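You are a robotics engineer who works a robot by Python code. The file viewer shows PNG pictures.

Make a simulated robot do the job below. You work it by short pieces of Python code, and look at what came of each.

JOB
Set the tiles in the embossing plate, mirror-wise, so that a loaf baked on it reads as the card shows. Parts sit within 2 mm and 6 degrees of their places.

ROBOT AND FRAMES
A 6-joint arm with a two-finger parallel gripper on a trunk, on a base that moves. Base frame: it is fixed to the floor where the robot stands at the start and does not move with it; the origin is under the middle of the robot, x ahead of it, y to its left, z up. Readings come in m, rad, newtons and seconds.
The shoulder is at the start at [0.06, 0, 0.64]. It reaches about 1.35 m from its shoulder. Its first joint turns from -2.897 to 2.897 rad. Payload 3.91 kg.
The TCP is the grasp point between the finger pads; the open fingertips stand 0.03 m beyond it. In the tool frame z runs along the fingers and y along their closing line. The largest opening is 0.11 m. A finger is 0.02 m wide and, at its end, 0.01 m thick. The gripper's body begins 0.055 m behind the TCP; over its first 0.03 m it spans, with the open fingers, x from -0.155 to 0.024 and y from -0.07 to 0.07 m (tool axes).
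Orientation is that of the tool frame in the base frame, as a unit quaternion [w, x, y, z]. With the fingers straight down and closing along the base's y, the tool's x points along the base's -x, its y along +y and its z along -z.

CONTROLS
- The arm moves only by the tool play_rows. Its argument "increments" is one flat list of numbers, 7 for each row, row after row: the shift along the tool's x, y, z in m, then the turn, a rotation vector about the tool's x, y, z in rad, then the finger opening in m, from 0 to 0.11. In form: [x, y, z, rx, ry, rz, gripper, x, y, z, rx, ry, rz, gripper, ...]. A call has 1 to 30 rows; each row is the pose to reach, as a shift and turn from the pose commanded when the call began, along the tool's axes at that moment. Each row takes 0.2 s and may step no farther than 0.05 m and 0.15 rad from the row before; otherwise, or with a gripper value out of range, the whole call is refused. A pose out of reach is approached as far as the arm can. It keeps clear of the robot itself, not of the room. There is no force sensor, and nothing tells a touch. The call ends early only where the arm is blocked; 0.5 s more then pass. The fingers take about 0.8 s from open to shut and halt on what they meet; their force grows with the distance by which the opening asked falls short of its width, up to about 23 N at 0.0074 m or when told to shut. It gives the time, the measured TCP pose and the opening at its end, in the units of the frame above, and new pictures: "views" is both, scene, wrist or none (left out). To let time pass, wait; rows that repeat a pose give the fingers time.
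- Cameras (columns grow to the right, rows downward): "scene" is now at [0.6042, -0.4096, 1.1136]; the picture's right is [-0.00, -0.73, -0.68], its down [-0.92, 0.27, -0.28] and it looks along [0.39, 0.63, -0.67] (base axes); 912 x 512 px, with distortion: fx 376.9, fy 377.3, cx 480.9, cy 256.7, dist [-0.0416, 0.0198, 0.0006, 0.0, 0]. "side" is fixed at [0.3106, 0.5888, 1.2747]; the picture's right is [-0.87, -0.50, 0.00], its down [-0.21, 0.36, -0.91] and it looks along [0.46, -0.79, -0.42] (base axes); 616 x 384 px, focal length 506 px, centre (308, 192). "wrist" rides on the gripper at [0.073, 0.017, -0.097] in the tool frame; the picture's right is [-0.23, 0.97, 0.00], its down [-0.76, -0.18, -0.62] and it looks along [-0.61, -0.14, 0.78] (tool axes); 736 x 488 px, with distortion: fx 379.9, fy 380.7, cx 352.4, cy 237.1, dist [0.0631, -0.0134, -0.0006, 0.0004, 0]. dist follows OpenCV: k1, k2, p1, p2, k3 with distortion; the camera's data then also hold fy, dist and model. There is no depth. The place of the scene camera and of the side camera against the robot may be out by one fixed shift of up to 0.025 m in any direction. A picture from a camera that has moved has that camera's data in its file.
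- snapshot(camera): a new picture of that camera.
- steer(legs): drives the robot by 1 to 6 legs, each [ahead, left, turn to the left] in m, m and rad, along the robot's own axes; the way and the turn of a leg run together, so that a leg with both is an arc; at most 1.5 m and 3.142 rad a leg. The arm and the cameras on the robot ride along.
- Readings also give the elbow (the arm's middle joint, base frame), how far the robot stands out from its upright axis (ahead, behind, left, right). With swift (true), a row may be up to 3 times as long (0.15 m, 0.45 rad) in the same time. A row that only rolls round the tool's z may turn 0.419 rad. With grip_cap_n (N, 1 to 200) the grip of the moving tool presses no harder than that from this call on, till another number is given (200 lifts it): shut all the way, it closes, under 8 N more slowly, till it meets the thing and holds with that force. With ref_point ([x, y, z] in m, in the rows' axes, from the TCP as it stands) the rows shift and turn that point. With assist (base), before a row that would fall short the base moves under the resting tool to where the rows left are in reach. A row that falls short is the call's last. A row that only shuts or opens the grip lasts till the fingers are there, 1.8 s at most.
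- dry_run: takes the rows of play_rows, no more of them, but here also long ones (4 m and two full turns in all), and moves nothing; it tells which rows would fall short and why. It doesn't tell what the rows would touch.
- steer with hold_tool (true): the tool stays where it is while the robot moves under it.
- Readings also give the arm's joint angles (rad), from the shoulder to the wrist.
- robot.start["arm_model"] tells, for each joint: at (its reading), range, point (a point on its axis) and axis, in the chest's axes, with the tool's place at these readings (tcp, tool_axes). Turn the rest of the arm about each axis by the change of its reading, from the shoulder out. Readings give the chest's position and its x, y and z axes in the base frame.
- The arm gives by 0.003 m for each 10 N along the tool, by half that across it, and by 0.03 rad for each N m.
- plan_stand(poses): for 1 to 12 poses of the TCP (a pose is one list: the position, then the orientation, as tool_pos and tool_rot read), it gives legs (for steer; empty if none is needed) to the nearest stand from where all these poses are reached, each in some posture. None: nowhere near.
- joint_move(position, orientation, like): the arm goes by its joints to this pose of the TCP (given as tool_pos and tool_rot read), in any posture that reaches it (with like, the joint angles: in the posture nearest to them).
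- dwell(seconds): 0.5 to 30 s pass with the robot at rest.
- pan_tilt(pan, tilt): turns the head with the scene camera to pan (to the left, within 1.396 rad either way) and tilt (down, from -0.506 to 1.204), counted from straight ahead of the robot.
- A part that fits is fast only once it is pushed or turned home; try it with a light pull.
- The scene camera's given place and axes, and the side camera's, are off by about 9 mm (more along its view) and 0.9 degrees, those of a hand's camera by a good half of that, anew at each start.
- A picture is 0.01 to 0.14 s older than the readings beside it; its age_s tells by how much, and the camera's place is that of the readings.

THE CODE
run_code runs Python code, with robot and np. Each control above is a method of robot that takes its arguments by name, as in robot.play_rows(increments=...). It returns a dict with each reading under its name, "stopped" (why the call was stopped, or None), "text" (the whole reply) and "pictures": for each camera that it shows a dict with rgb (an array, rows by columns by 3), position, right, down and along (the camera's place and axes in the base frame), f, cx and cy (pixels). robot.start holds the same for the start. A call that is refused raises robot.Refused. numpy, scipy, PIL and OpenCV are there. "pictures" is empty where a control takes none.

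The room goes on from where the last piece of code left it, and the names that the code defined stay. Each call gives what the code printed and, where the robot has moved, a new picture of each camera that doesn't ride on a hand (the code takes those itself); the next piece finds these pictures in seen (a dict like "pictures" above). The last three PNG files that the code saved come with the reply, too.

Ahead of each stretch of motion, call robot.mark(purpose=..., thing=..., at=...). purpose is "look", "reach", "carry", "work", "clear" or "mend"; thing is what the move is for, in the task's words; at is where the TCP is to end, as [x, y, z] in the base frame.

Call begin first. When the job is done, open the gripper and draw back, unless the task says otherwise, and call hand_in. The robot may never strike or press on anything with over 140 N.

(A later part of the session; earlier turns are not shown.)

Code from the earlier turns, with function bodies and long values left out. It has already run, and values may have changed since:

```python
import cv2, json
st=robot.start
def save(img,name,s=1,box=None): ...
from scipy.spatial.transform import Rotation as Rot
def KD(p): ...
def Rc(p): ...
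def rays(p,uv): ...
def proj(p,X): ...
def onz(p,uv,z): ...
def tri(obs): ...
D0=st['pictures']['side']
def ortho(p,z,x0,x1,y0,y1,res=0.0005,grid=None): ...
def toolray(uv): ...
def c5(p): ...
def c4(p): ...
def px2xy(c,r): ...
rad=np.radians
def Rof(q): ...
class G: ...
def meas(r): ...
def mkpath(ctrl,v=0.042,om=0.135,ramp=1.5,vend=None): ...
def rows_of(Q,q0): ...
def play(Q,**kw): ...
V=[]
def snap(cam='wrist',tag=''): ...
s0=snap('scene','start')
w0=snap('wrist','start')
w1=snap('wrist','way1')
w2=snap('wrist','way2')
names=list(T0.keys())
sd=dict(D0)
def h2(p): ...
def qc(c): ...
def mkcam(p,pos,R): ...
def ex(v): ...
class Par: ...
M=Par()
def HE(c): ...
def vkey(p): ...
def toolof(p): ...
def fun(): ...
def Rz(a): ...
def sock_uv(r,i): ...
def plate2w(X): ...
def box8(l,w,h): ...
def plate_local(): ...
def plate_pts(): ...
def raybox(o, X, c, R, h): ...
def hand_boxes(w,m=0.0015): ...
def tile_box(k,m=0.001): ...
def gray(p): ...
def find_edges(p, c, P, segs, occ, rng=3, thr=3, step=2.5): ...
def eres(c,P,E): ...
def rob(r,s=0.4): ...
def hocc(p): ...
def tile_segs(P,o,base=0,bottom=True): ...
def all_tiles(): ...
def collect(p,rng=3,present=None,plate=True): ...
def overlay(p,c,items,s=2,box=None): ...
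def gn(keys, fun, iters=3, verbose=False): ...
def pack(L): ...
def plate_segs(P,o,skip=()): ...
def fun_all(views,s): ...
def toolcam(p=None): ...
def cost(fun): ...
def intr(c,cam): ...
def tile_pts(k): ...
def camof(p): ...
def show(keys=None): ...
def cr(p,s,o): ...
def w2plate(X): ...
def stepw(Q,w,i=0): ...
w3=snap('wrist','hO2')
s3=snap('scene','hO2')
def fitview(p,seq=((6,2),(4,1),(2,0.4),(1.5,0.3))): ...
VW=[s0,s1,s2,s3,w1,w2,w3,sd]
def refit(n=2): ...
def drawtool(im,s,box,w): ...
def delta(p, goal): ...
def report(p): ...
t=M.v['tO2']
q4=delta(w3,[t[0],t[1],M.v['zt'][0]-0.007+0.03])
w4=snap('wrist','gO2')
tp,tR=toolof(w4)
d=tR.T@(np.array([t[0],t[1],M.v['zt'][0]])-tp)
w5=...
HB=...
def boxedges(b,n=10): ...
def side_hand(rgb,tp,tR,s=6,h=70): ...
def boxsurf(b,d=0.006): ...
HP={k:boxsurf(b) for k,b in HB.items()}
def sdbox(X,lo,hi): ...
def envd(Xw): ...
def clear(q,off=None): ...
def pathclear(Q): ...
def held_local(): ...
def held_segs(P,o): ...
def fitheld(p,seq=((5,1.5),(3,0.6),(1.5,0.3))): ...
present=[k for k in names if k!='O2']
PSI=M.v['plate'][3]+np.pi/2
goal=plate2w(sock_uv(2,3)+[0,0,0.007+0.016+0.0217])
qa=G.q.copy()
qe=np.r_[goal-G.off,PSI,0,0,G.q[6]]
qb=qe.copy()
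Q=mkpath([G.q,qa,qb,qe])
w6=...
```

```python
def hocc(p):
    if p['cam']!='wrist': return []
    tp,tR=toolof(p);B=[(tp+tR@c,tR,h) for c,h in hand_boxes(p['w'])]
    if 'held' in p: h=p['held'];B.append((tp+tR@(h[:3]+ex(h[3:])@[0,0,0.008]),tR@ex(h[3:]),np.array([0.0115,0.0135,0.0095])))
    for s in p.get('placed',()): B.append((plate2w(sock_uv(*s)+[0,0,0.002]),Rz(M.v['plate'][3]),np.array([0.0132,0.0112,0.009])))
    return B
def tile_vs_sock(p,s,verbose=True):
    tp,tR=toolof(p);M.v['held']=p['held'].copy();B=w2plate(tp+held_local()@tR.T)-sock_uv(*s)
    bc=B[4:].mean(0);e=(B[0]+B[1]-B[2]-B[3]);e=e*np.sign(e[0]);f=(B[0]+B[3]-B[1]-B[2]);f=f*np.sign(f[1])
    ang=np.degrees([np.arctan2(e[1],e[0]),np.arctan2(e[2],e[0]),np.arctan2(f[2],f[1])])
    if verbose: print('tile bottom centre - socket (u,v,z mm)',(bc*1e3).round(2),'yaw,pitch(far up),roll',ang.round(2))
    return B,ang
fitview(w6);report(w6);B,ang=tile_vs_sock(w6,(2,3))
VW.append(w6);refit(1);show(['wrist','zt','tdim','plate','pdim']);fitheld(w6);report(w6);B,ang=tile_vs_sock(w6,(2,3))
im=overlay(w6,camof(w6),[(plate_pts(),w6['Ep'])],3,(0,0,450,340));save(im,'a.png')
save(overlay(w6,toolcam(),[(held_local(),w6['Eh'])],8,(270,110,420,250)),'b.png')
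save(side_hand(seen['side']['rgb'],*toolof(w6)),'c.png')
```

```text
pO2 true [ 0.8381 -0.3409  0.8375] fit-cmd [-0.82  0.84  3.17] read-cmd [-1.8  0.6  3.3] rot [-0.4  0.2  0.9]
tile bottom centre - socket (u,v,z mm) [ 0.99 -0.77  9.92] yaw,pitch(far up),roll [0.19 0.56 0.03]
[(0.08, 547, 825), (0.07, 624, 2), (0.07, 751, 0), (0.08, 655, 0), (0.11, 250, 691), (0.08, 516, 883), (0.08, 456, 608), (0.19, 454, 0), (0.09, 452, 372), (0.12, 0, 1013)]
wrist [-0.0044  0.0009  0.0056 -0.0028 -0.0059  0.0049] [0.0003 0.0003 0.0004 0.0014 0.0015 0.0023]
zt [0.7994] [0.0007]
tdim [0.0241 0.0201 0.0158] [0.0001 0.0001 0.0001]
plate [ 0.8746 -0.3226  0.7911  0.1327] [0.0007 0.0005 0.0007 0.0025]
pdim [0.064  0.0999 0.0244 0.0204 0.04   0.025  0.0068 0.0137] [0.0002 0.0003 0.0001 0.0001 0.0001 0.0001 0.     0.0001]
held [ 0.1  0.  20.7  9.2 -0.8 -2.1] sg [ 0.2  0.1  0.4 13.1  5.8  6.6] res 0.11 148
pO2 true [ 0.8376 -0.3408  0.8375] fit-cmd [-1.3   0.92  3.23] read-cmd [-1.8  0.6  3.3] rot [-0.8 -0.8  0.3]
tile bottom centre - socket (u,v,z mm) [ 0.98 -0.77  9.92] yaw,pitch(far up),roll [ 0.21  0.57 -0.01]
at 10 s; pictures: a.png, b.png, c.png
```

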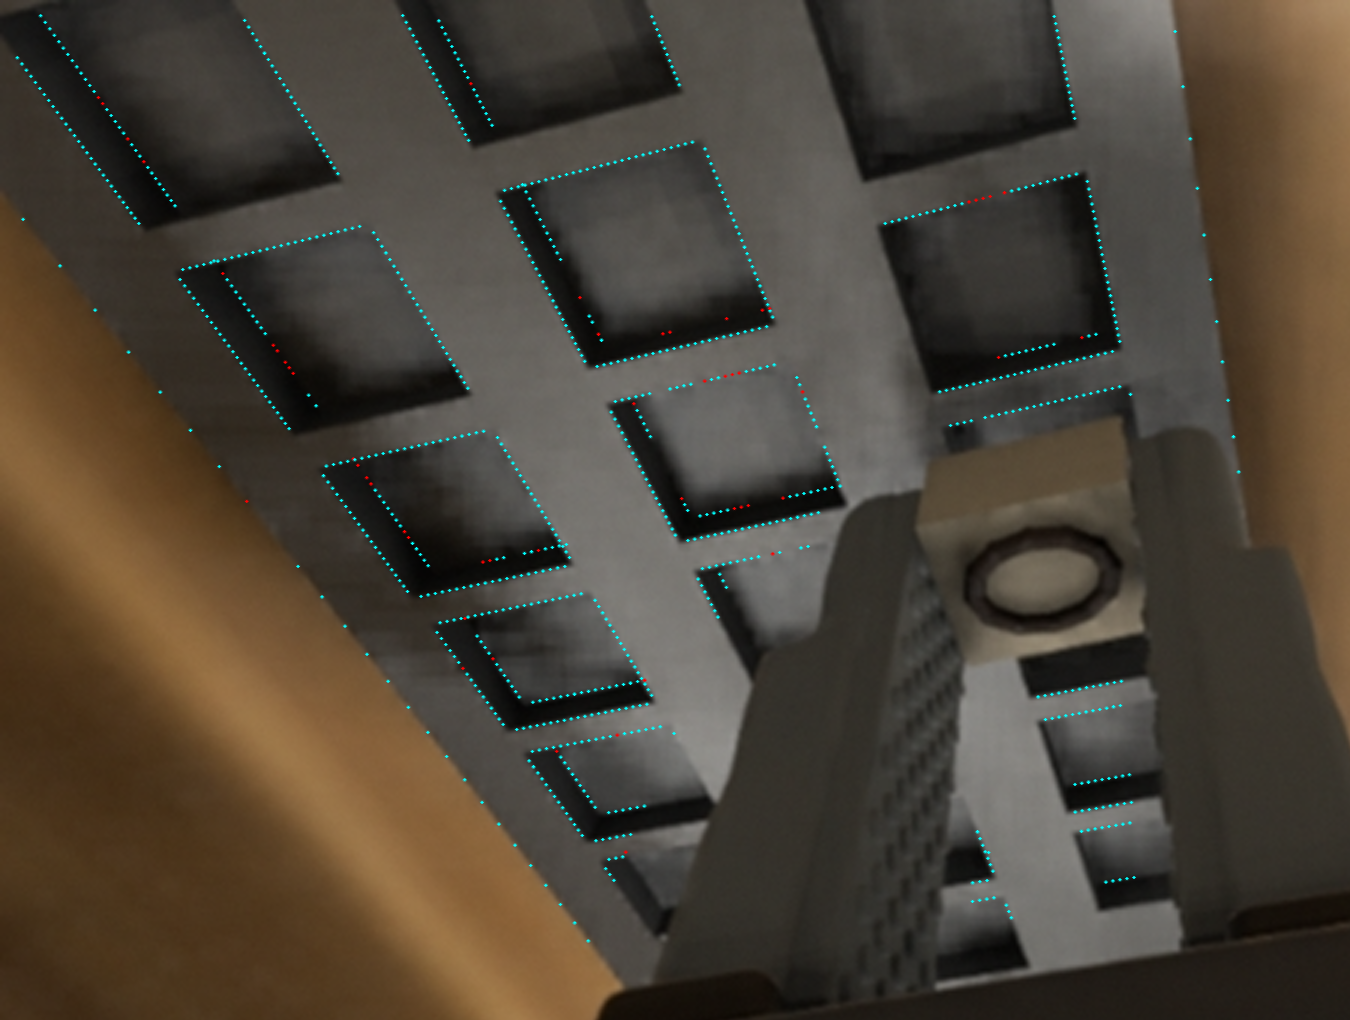

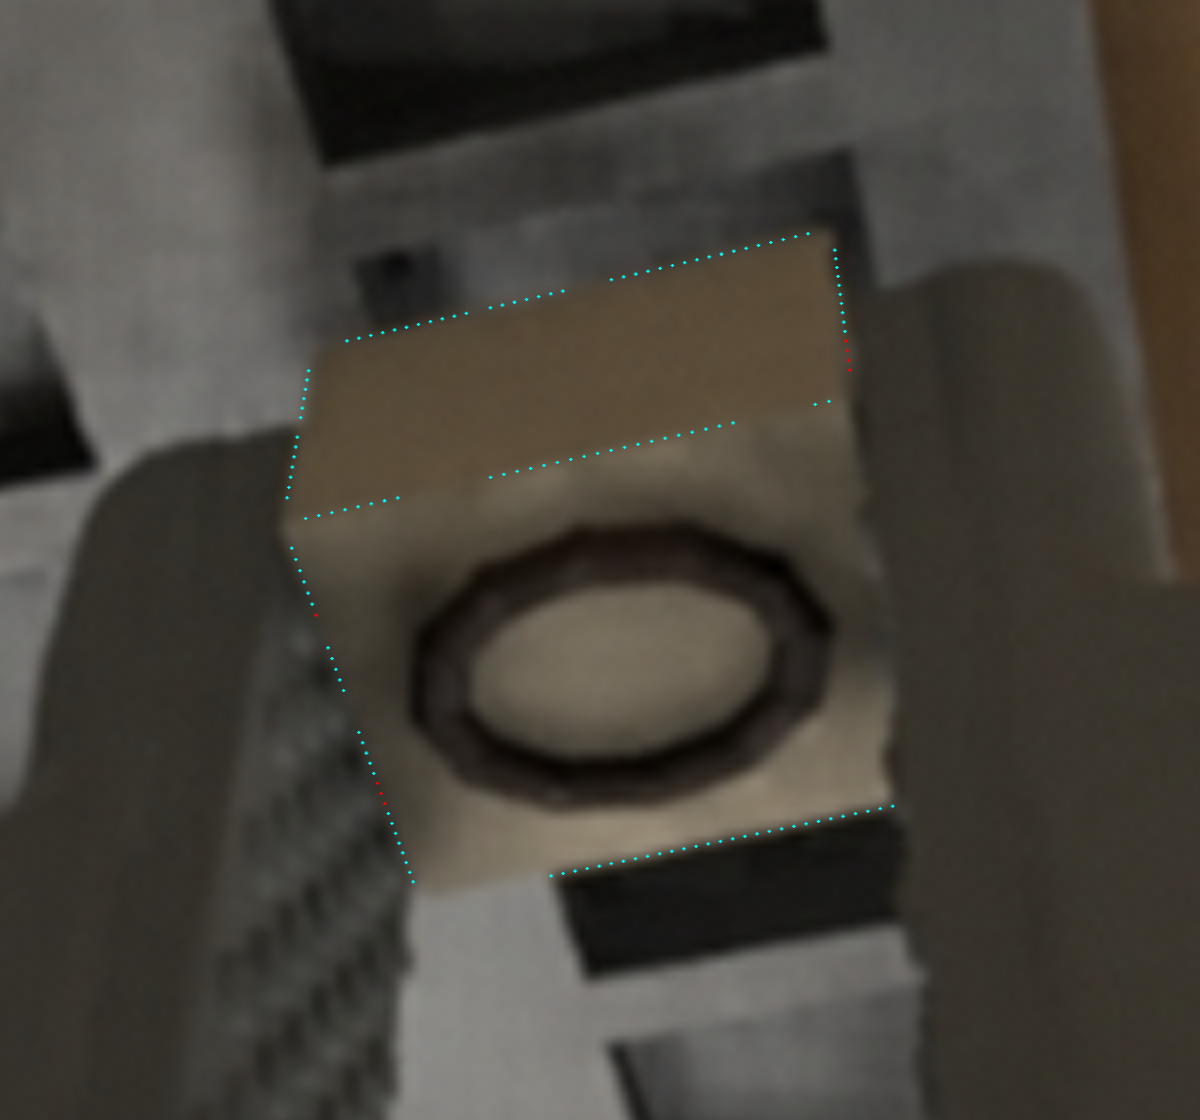

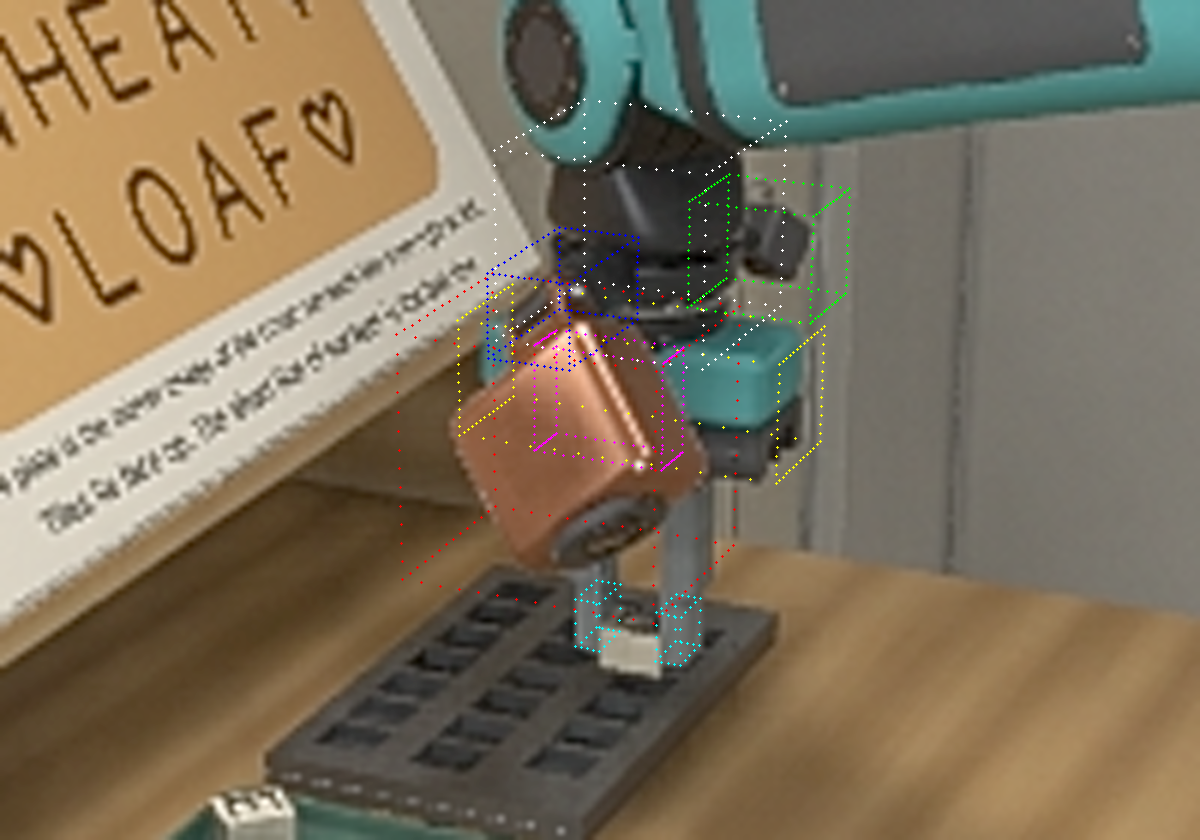

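```python
HB['body']=((-0.024,0.024),(-0.059,0.059),(-0.10,-0.055));HB['scam']=((-0.158,-0.085),(-0.008,0.068),(-0.135,-0.058))
for k in ('body','scam'): HP[k]=boxsurf(HB[k],0.004 if k=='body' else 0.006)
def setheld(p,k):
    # in-hand prior from the picture before closing
    tp,tR=toolof(p);t=M.v['t'+k];d=tR.T@(np.array([t[0],t[1],M.v['zt'][0]])-tp);n=tR.T@[0,0,-1.]
    M.add('held',[d[0],0,d[2],0,np.arctan2(n[0],n[2]),0],[0.002,0.0006,0.00012,0.02,0.01,0.01]);print('tile top in tool',(d*1e3).round(2),n)
setheld(w4,'O2');fitheld(w5);fitheld(w6);B,ang=tile_vs_sock(w6,(2,3))
def shiftq(duvz):
    q=G.q.copy();q[:3]+=Rz(M.v['plate'][3])@np.array(duvz);return q
bc=B[4:].mean(0)
q=shiftq([-bc[0],-bc[1],0.003-bc[2]]);q[3]-=rad(ang[0])
r=play(mkpath([G.q,q],v=0.01))
def look(tag,s,hold=True):
    p=snap('wrist',tag+str(len(V)));p['tiles']=[k for k in present];p['placed']=tuple(G.placed)
    if hold: fitheld(p,((2,0.6),(1.5,0.3)))
    fitview(p);report(p)
    if hold: p['B'],p['ang']=tile_vs_sock(p,s)
    return p
w7=look('pO2',(2,3))
save(overlay(w7,toolcam(),[(held_local(),w7['Eh'])],8,(270,110,420,250)),'b.png')
```

```text
tile top in tool [ 0.07  0.95 21.35] [ 0.0026 -0.0014  1.    ]
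held [-0.3 -0.1 21.3  8.2 -0.3 -2.8] sg [ 0.1  0.1  0.1 11.5  4.5  6.4] res 0.09 175
held [-0.3 -0.1 21.3  4.1  0.6 -1.7] sg [ 0.1  0.1  0.1 11.7  5.1  6.4] res 0.17 148
tile bottom centre - socket (u,v,z mm) [ 1.08 -0.44  9.28] yaw,pitch(far up),roll [ 0.18  0.27 -0.09]
t=11.4 n=3 pos [ 0.8377 -0.3408  0.8301] err mm [-0.   0.6  2.1] rot mrad [2.8 0.2 3.7] w 0.0233 j7 -2.119 
held [-0.3 -0.2 21.3  4.6  0.8 -3.3] sg [ 0.1  0.1  0.1 11.5  4.7  6.3] res 0.13 157
pO212 true [ 0.8378 -0.3408  0.8302] fit-cmd [0.04 0.63 2.18] read-cmd [-0.   0.6  2.1] rot [1.2 1.9 3.1]
tile bottom centre - socket (u,v,z mm) [ 1.23 -0.39  1.95] yaw,pitch(far up),roll [0.26 0.17 0.03]
at 11 s; pictures: scene, side, b.png
```

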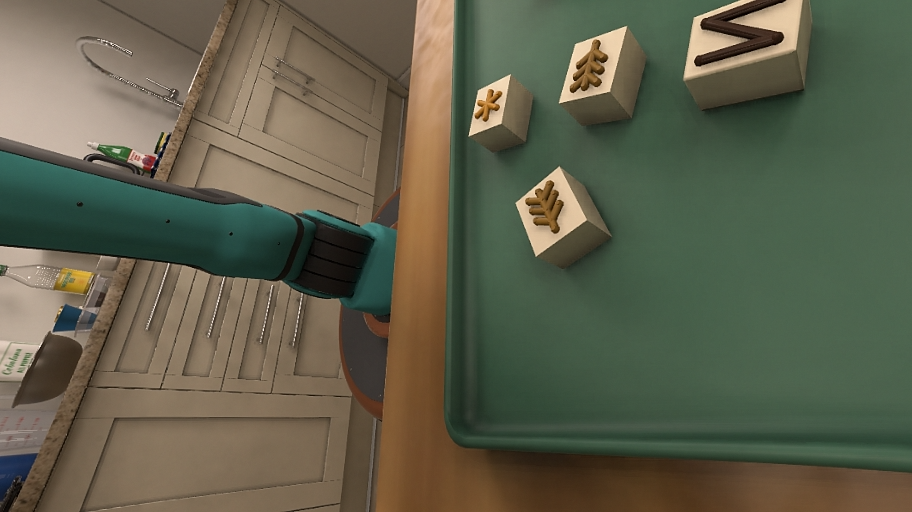

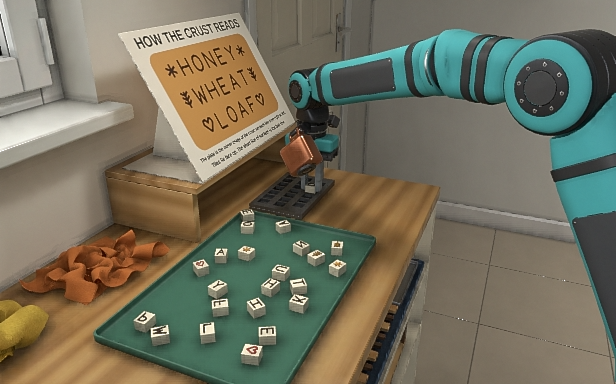

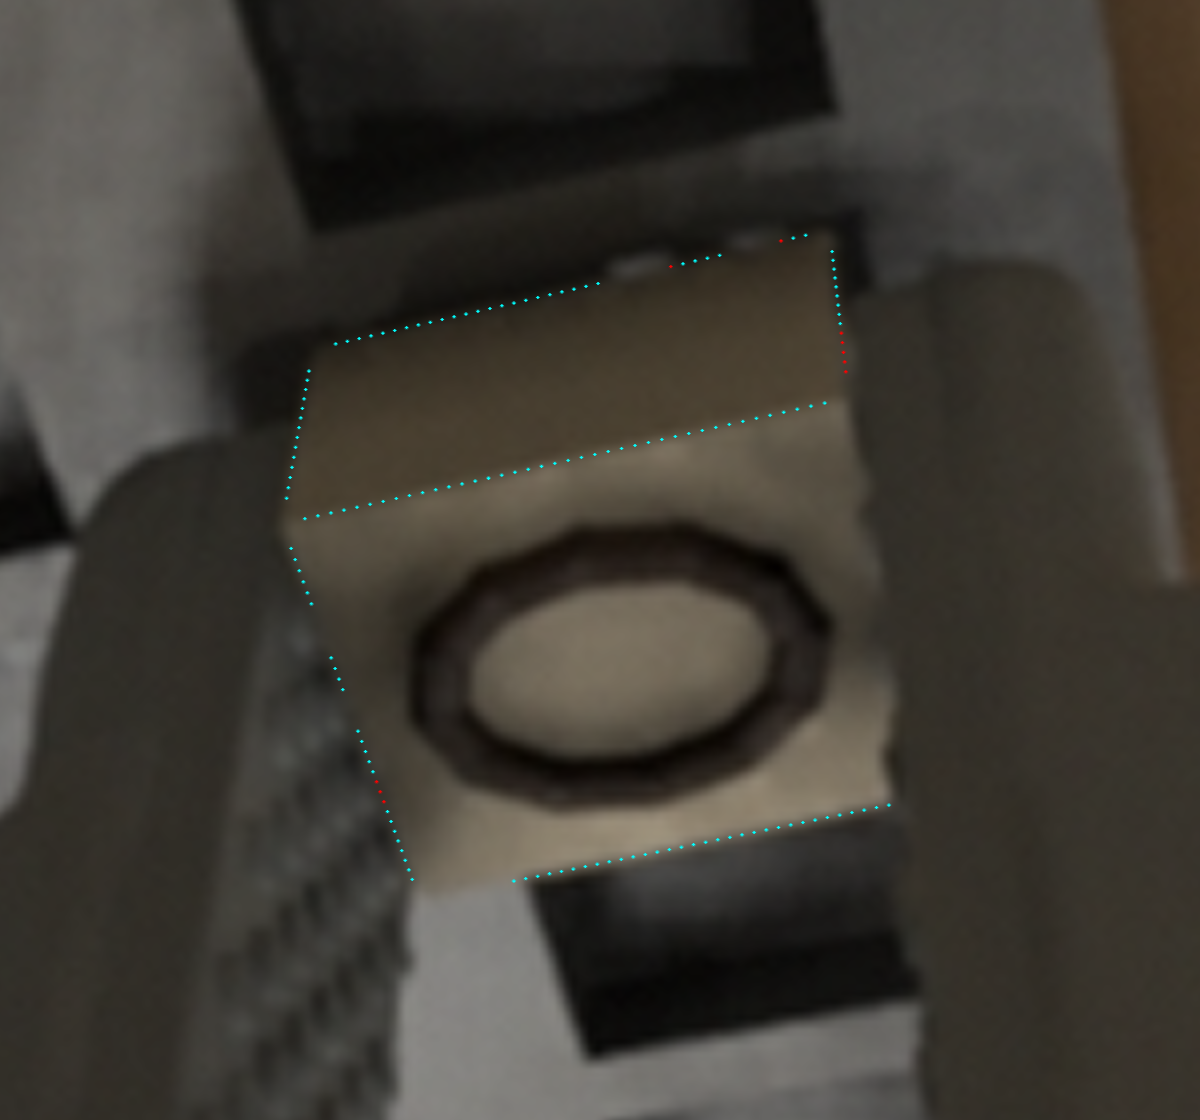

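```python
AM=st['arm_model'];JI=[0,1,3,4,5,6]
CH_p=np.array(st['chest position']);CH_R=np.array(st['chest axes']).T
def fk(j):
    R=np.eye(3);t=np.zeros(3)
    for i,a in zip(JI,j):
        ax=np.array(AM['axis'][i]);ax=ax/np.linalg.norm(ax);pt=np.array(AM['point'][i]);Ri=ex(ax*(a-AM['at'][i]))
        t=t+R@(pt-Ri@pt);R=R@Ri
    return CH_p+CH_R@(R@np.array(AM['tcp'])+t),CH_R@R@Rot.from_matrix(np.array(AM['tool_axes']).T).as_matrix()
def jac(j):
    p,R=fk(j);J=np.zeros((6,6))
    for i in range(6):
        k=np.array(j,float);k[i]+=1e-6;p2,R2=fk(k);J[:3,i]=(p2-p)/1e-6;J[3:,i]=Rot.from_matrix(R2@R.T).as_rotvec()/1e-6
    return J
def ik(p,R,j0):
    j=np.array(j0,float)
    for _ in range(8):
        a,b=fk(j);j=j+np.linalg.solve(jac(j),np.r_[p-a,Rot.from_matrix(R@b.T).as_rotvec()])
    return j
def jrep(L,prev=None):
  for p in L:
    jr=np.array(p['j'])[JI];jc=ik(p['q'][:3],Rof(p['q']),jr);jt=ik(*toolof(p),jr)
    if prev is not None: print(p['tag'],'dcmd',((jc-prev[0])*1e3).round(1),'dtrue',((jt-prev[1])*1e3).round(1))
    print('      true-cmd',((jt-jc)*1e3).round(2),'read-cmd',((jr-jc)*1e3).round(1));prev=(jc,jt)
jrep([w0,w1,w2,w3,w4,w6,w7]);print(jac(np.array(w7['j'])[JI]))
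print(G.last['text'])
```

```text
true-cmd [ 0.04  0.18 -0.22  0.07  0.4   0.23] read-cmd [ 0.3 -3.1  1.  -0.1  0.5 -0.3]
way1 dcmd [-478.1  124.    47.    -0.  -171.1  338.5] dtrue [-477.1  120.7   52.    -1.8 -173.7  335.9]
      true-cmd [ 1.08 -3.2   4.8  -1.75 -2.24 -2.36] read-cmd [ 2.5 -9.1  6.  -2.1 -2.5 -3.8]
way2 dcmd [-142.4   40.9   58.1   -0.   -99.  -294. ] dtrue [-145.2   40.    58.1    1.6  -92.6 -287.4]
      true-cmd [-1.79 -4.11  4.85 -0.17  4.16  4.24] read-cmd [ -2.2 -11.    7.9  -0.1   3.5   4.2]
hO2 dcmd [-59.7  38.4  35.1   0.  -73.5 -21.1] dtrue [-59.7  37.   32.5   1.4 -74.7 -22.7]
      true-cmd [-1.83 -5.48  2.24  1.21  2.97  2.67] read-cmd [ -1.5 -13.4   5.8  -0.1   0.    2.3]
gO2 dcmd [  0.5  16.9  33.6   0.  -50.5  -0.5] dtrue [  2.1  18.4  34.    1.9 -52.7  -2.9]
      true-cmd [-0.24 -4.01  2.66  3.14  0.8   0.32] read-cmd [ -1.  -10.4   7.2   1.9  -1.5   0.9]
pO2 dcmd [  196.7   212.6  -343.4    -0.    130.8 -1244.7] dtrue [  196.5   212.4  -345.4    -3.6   132.5 -1244.7]
      true-cmd [-0.48 -4.24  0.69 -0.44  2.5   0.29] read-cmd [  0.2 -16.   10.6   1.9  -1.2  -2.5]
pO212 dcmd [  0.2   0.2  11.3   0.  -11.5   2.9] dtrue [ 0.1  4.1  7.2  0.8 -8.   0. ]
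      true-cmd [-0.61 -0.38 -3.45  0.36  6.03 -2.62] read-cmd [ -0.  -12.2   6.3   1.9   1.3  -3.4]
[[-0.3392  0.1791 -0.2881  0.0792 -0.1876  0.0001]
 [-0.773  -0.0788  0.1266  0.1798  0.0826 -0.    ]
 [ 0.     -0.8441 -0.539   0.0004 -0.0009  0.    ]
 [ 0.      0.4023  0.4023  0.8785  0.4028  0.0049]
 [-0.      0.9155  0.9155 -0.386   0.9153 -0.0002]
 [-1.     -0.0001 -0.0001 -0.2814  0.0018 -1.    ]]
clock: 11.4
tool_pos: [0.8377, -0.3408, 0.8301]
tool_rot: [-0.001, 0.753, -0.658, -0.001]
width: 0.0233
joint angles: [0.414, 0.461, 0.0, 1.395, 0.002, 1.281, -2.119]
elbow: [0.3362, -0.1219, 1.149]
joints allow a turn about the tool's z of: [5.061, -0.873]
robot x, y, heading: [0.0003, 0.0008, 0.004]
stands out: [0.9, 0.305, 0.305, 0.442]
chest position: [0.0631, -0.0011, 0.6391]
chest axes: [[1.0, 0.0, -0.0048], [0.0, 1.0, 0.0017], [0.0048, -0.0017, 1.0]]
head pan, tilt: [0.754, -0.4]
at 11 s; pictures: none, as the robot has not moved
```

```python
def Kof(R): 
    K=np.zeros((6,6));K[:3,:3]=R@np.diag([6667,6667,3333.])@R.T;K[3:,3:]=np.eye(3)*33.3;return K
def err(p):
    tp,tR=toolof(p);return np.r_[p['q'][:3]-tp,Rot.from_matrix(Rof(p['q'])@tR.T).as_rotvec()]
prev=None
for p in [w0,w1,w2,w3,w4,w6,w7]:
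    j=np.array(p['j'])[JI];J=jac(j);jt=ik(*toolof(p),j);e=err(p)
    print(p['tag'].ljust(7),'e',(e*1e3).round(1),'tau',(J.T@Kof(p['tR'])@e).round(2),'dj',None if prev is None else ((jt-prev)*1e3).round(0));prev=jt
p=look('again',(2,3))
```

```text
start   e [-0.   0.  -0.  -0.3 -0.2  0.3] tau [-0.06 -0.08  0.04  0.01  0.03 -0.01] dj None
way1    e [ 2.1  0.3  0.4  1.8 -0.1 -1.6] tau [-4.97  2.9  -3.88  1.54 -2.45  0.05] dj [-477.  121.   52.   -2. -174.  336.]
way2    e [ 3.  -2.1 -0.3 -1.2 -4.8  2.4] tau [ 5.63  6.49 -6.78 -1.63 -4.86 -0.08] dj [-145.   40.   58.    2.  -93. -287.]
hO2     e [ 2.2 -2.1 -2.7 -1.   0.5  1.3] tau [ 7.28 10.17 -1.12 -2.03 -3.47 -0.04] dj [-60.  37.  33.   1. -75. -23.]
gO2     e [ 1.7 -1.2 -1.5 -2.7  1.2  1.3] tau [ 3.62  5.88 -2.2  -1.07 -2.58 -0.04] dj [  2.  18.  34.   2. -53.  -3.]
pO2     e [ 1.3 -0.9 -3.2  0.8  0.8 -0.3] tau [ 1.81 11.21  2.64 -0.41 -2.08  0.01] dj [  197.   212.  -345.    -4.   132. -1245.]
pO212   e [-0.  -0.6 -2.2 -1.2 -1.9 -3.1] tau [ 3.45  6.35  3.39 -0.76 -0.37  0.1 ] dj [ 0.  4.  7.  1. -8.  0.]
held [-0.3 -0.1 21.3  4.8  0.8 -3. ] sg [ 0.1  0.1  0.1 11.5  4.7  6.3] res 0.12 157
again13 true [ 0.8378 -0.3408  0.8302] fit-cmd [0.03 0.63 2.18] read-cmd [-0.   0.6  2.1] rot [1.2 1.8 3.1]
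tile bottom centre - socket (u,v,z mm) [ 1.22 -0.38  1.94] yaw,pitch(far up),roll [0.23 0.19 0.03]
at 11 s; pictures: none, as the robot has not moved
```

```python
bc=p['B'][4:].mean(0)
q=shiftq([-bc[0],-bc[1],-0.0005])
r=play([q]);w8=look('pO2',(2,3));jrep([w7,w8])
```

```text
t=12.0 n=1 pos [ 0.8353 -0.3403  0.8314] err mm [-1.2  0.9  3.9] rot mrad [2.8 0.2 3.7] w 0.0233 j7 -2.121 
held [-0.3 -0.2 21.3  8.4 -0.4 -3.3] sg [ 0.1  0.1  0.1 11.6  4.8  6.3] res 0.11 161
pO214 true [ 0.8363 -0.3409  0.8295] fit-cmd [-0.15  0.38  1.94] read-cmd [-1.2  0.9  3.9] rot [1.1 2.3 3.1]
tile bottom centre - socket (u,v,z mm) [-0.15 -0.18  1.17] yaw,pitch(far up),roll [0.25 0.36 0.1 ]
      true-cmd [-0.61 -0.38 -3.45  0.36  6.03 -2.62] read-cmd [ -0.  -12.2   6.3   1.9   1.3  -3.4]
pO214 dcmd [ 0.4 -2.   4.1  0.  -2.1 -0.4] dtrue [ 0.7 -1.9  4.4 -0.2 -2.1 -0.6]
      true-cmd [-0.31 -0.3  -3.13  0.12  6.   -2.86] read-cmd [  0.6 -12.2   7.2   1.9   0.4  -5. ]
at 12 s; pictures: scene, side
```

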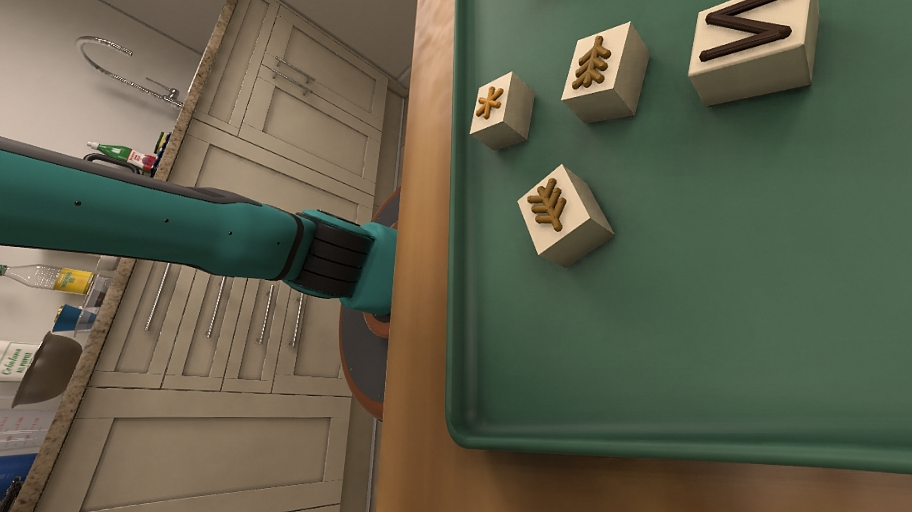

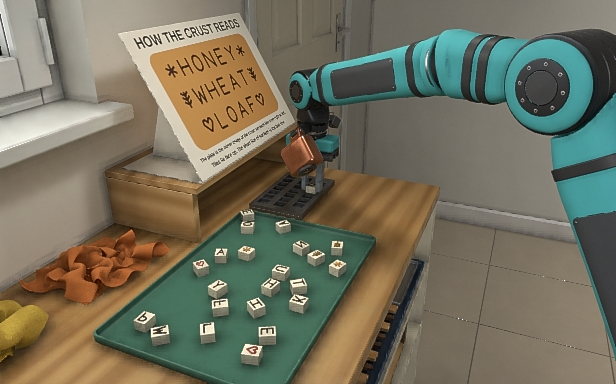

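```python
bc=w8['B'][4:].mean(0)
q=shiftq([-bc[0],-bc[1],-0.0045])
r=play(mkpath([G.q,q],v=0.004))
M.pr['held'][1][2]=0.002;M.pr['held'][1][4]=0.1;M.pr['held'][0][0]=M.v['held'][0];M.pr['held'][1][0]=0.0003
w9=look('pO2',(2,3));jrep([w8,w9])
save(overlay(w9,toolcam(),[(held_local(),w9['Eh'])],8,(270,110,420,250)),'b.png')
```

```text
t=12.9 n=3 pos [ 0.8365 -0.3407  0.8252] err mm [-0.1  0.3  2.2] rot mrad [1.3 1.5 0.9] w 0.0233 j7 -2.117 
held [-0.2 -0.1 21.2  6.1  0.2 -2.8] sg [ 0.2  0.1  0.4 12.2  8.8  6.6] res 0.07 128
pO215 true [ 0.8369 -0.3406  0.8247] fit-cmd [0.27 0.44 1.69] read-cmd [-0.1  0.3  2.2] rot [0.7 4.1 2.3]
tile bottom centre - socket (u,v,z mm) [ 0.23 -0.13 -3.39] yaw,pitch(far up),roll [0.18 0.12 0.06]
      true-cmd [-0.31 -0.3  -3.13  0.12  6.   -2.86] read-cmd [  0.6 -12.2   7.2   1.9   0.4  -5. ]
pO215 dcmd [-0.3  1.8  5.6  0.  -7.4  0.3] dtrue [-0.8  3.   4.1 -1.2 -5.7  2. ]
      true-cmd [-0.85  0.93 -4.61 -1.08  7.71 -1.16] read-cmd [ -0.1 -10.    4.6  -0.1   3.8  -1.3]
at 13 s; pictures: scene, side, b.png
```

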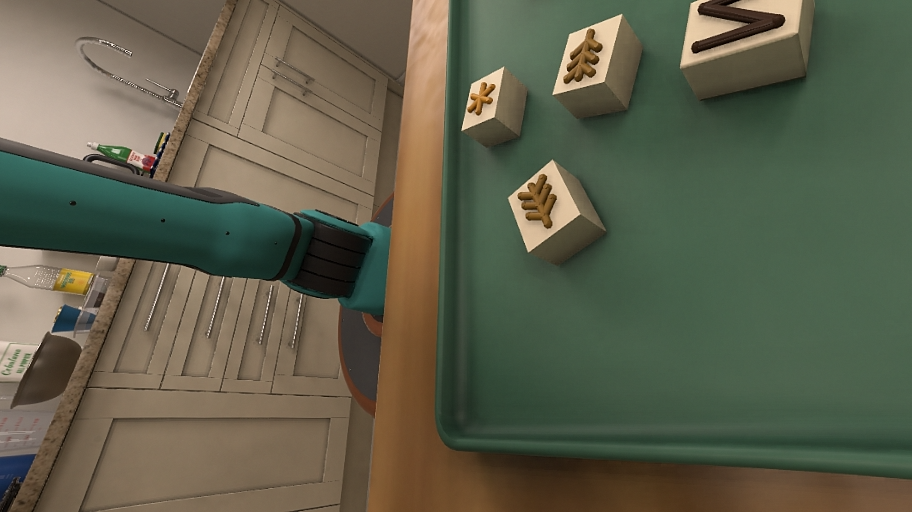

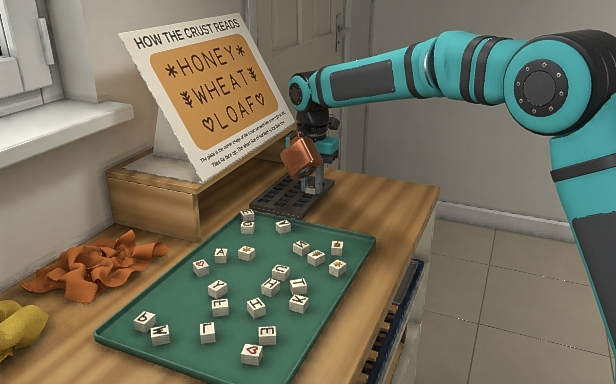

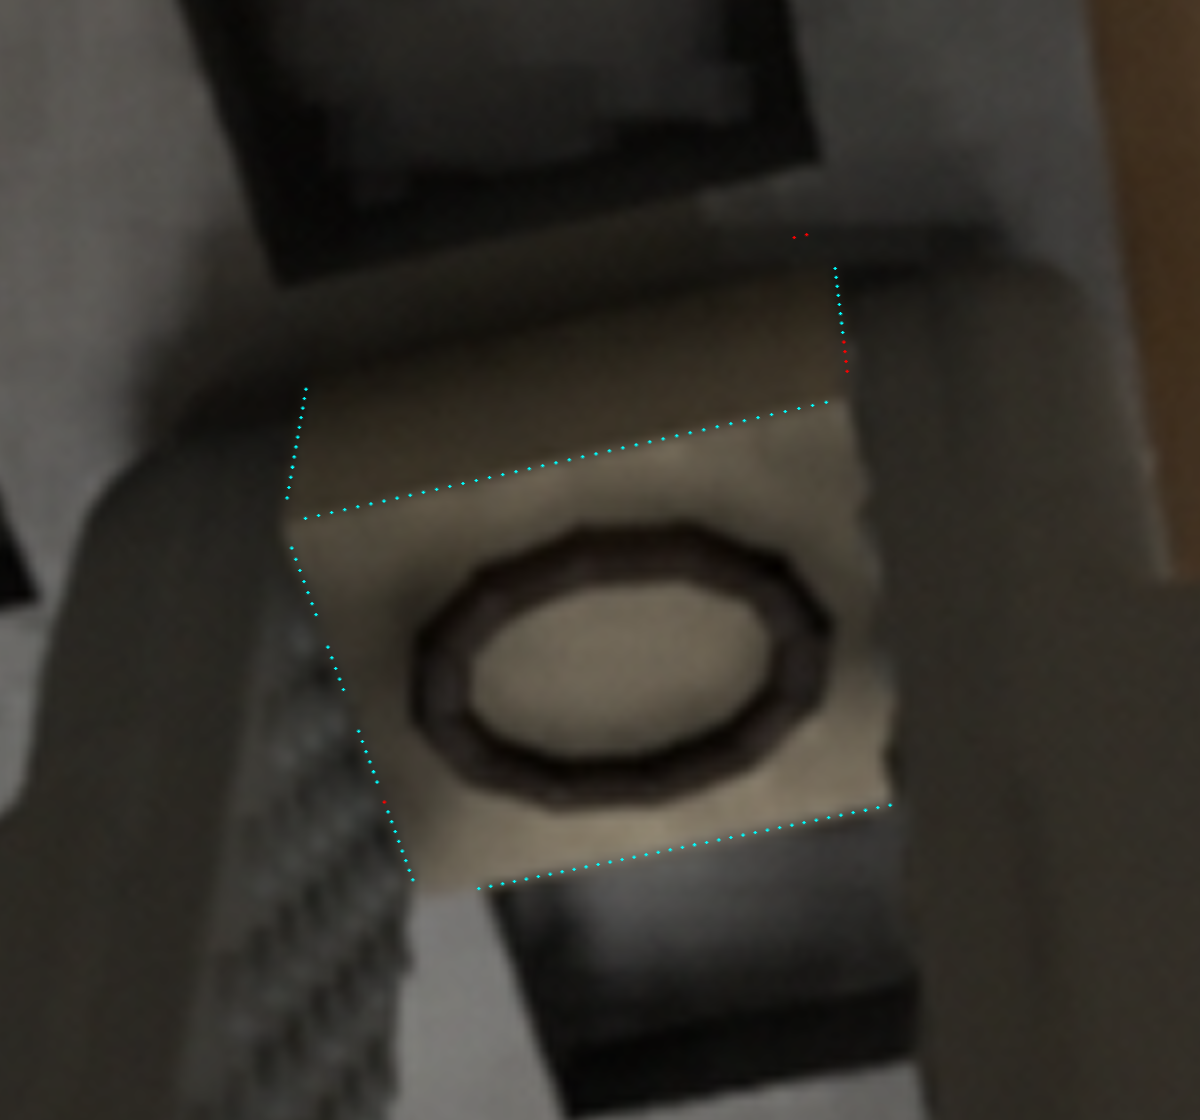

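```python
q=shiftq([-0.0003,0.0001,-0.003]);r=play([q])
robot.mark(purpose='clear',thing='tile O',at=[float(a) for a in G.q[:3]+[0,0,0.03]])
q=G.q.copy();q[6]=0.033;r=play([q])
G.placed[(2,3)]='O2'
w10=look('rO2',None,False)
M.add('seat',np.zeros(6),[0.002,0.002,0.004,0.2,0.2,0.05])
def seat_pts(s):
    h=M.v['seat'];d=M.v['tdim'];return plate2w(sock_uv(*s)+[0,0,d[2]-M.v['pdim'][6]]+h[:3]+box8(*d)@ex(h[3:]).T)
def fitseat(p,s,show=False):
    M.v['seat'][:]=0;c=camof(p);pp=dict(p);pp['placed']=[a for a in p['placed'] if a!=s];occ=hocc(pp)
    for rng,sc in ((3,1),(2,0.5),(1.5,0.3)):
        P=seat_pts(s);E=find_edges(p,c,P,tile_segs(P,c['position'],0,False),occ,rng,thr=2.5,step=1.5)
        if len(E)<10: print('seat: too few edges');return None
        gn(['seat'],lambda:pack([(eres(c,seat_pts(s),E),sc,1.0)]),2)
    print('seat',s,'uvz mm',(M.v['seat'][:3]*1e3).round(2),'deg',np.degrees(M.v['seat'][3:]).round(1),'sg',(M.sg['seat'][:3]*1e3).round(1),len(E))
    if show: save(overlay(p,c,[(seat_pts(s),E)],6,(250,90,450,270)),'b.png')
    return M.v['seat'].copy()
fitseat(w10,(2,3),True)
c=toolcam();d=rays(c,h2([(0,768),(1410,544),(1432,552),(1470,595)]));print(c['position']+d*((0.024-c['position'][0])/d[:,0])[:,None])
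```

```text
t=13.3 n=1 pos [ 0.8356 -0.3411  0.8231] err mm [-0.7 -0.1  3.1] rot mrad [0.  0.  3.7] w 0.0233 j7 -2.119 
t=13.8 n=1 pos [ 0.8352 -0.3409  0.8231] err mm [-1.1  0.1  3.1] rot mrad [-1.5  1.3  3.7] w 0.0331 j7 -2.119 
rO216 true [ 0.8364 -0.3403  0.8237] fit-cmd [0.1  0.69 3.63] read-cmd [-1.1  0.1  3.1] rot [-0.3  2.   3.3]
seat (2, 3) uvz mm [ 0.13 -0.23  1.24] deg [-0.1  0.1 -0.1] sg [0.1 0.3 0.5] 137
[[ 0.024  -0.0517 -0.0554]
 [ 0.024   0.053  -0.0549]
 [ 0.024   0.0536 -0.0557]
 [ 0.024   0.0532 -0.0592]]
at 14 s; pictures: scene, side, b.png
```

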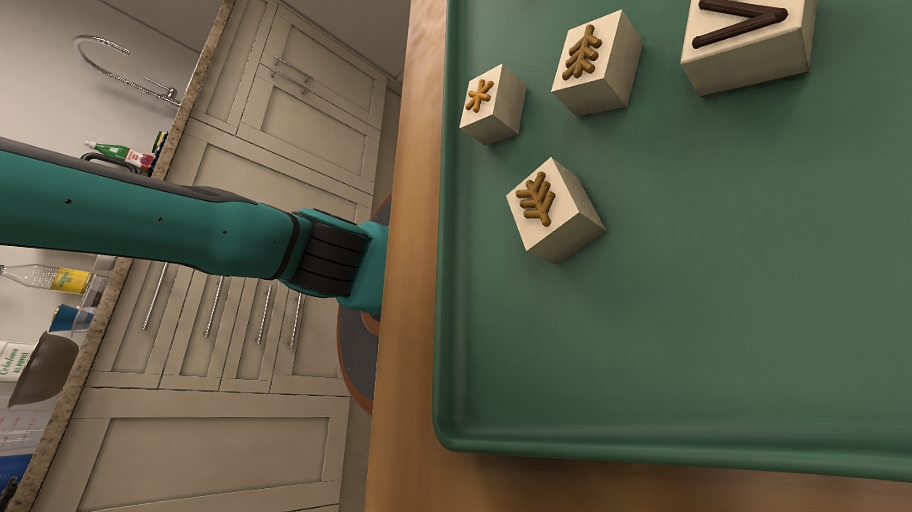

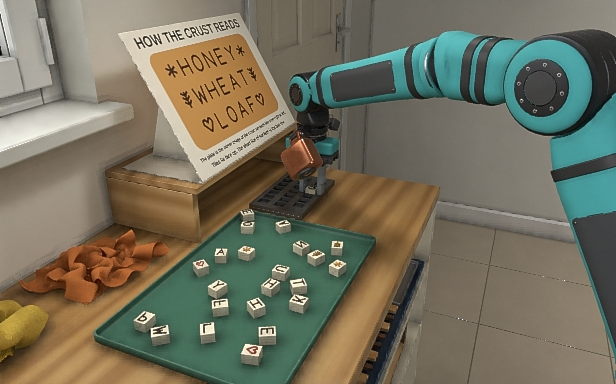

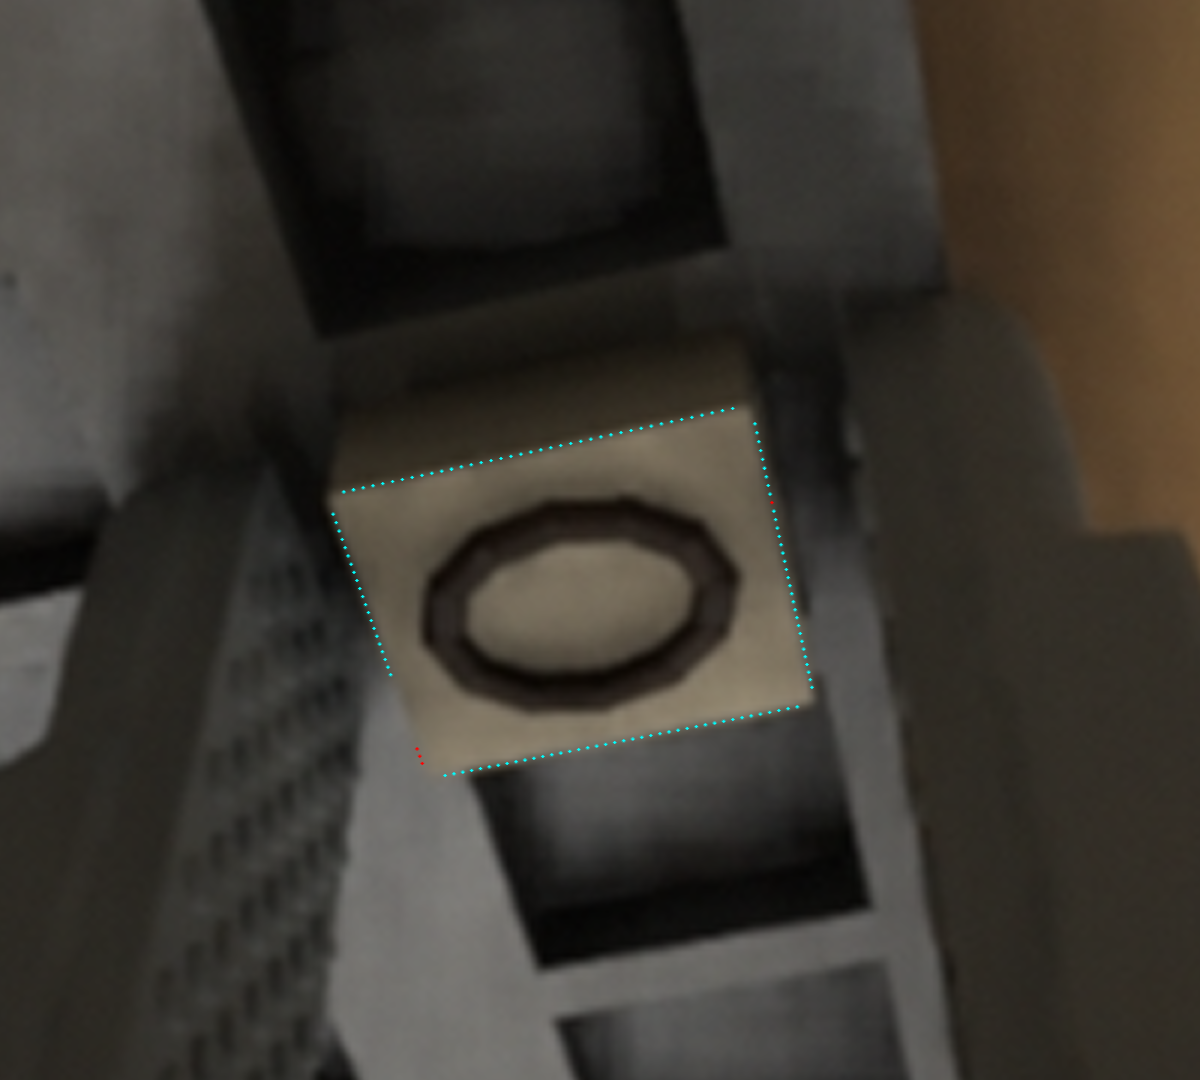

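```python
acc=np.mean([robot.snapshot(camera='side')['pictures']['side']['rgb'].astype(float) for _ in range(3)],0).astype(np.uint8)
tp,tR=toolof(w10);c=camof(sd);u0=proj(c,tp+tR@[0,0,-0.06])[0].astype(int);x0,y0=u0[0]-45,u0[1]-35;s=13
im=cv2.resize(acc[y0:y0+85,x0:x0+90],None,fx=s,fy=s,interpolation=cv2.INTER_CUBIC);im=(255*(im/255.)**0.7).astype(np.uint8)
for b,col in ((((-.024,.024),(-.056,.056),(-.098,-.055)),(255,255,0)),(((-.01,.01),(.0165,.0265),(0.01,.03)),(0,255,255)),(((-.01,.01),(-.0265,-.0165),(0.01,.03)),(0,255,255))):
    for u in proj(c,tp+boxedges(b,14)@tR.T): cv2.circle(im,tuple(int(round(v)) for v in (u-[x0,y0]+.5)*s-.5),1,col,-1)
save(im,'a.png')
save(ortho(camof(s3),M.v['zt'][0],0.6,0.87,-0.02,0.23,0.00025,0.05),'b.png')
```

```text
at 14 s; pictures: a.png, b.png
```

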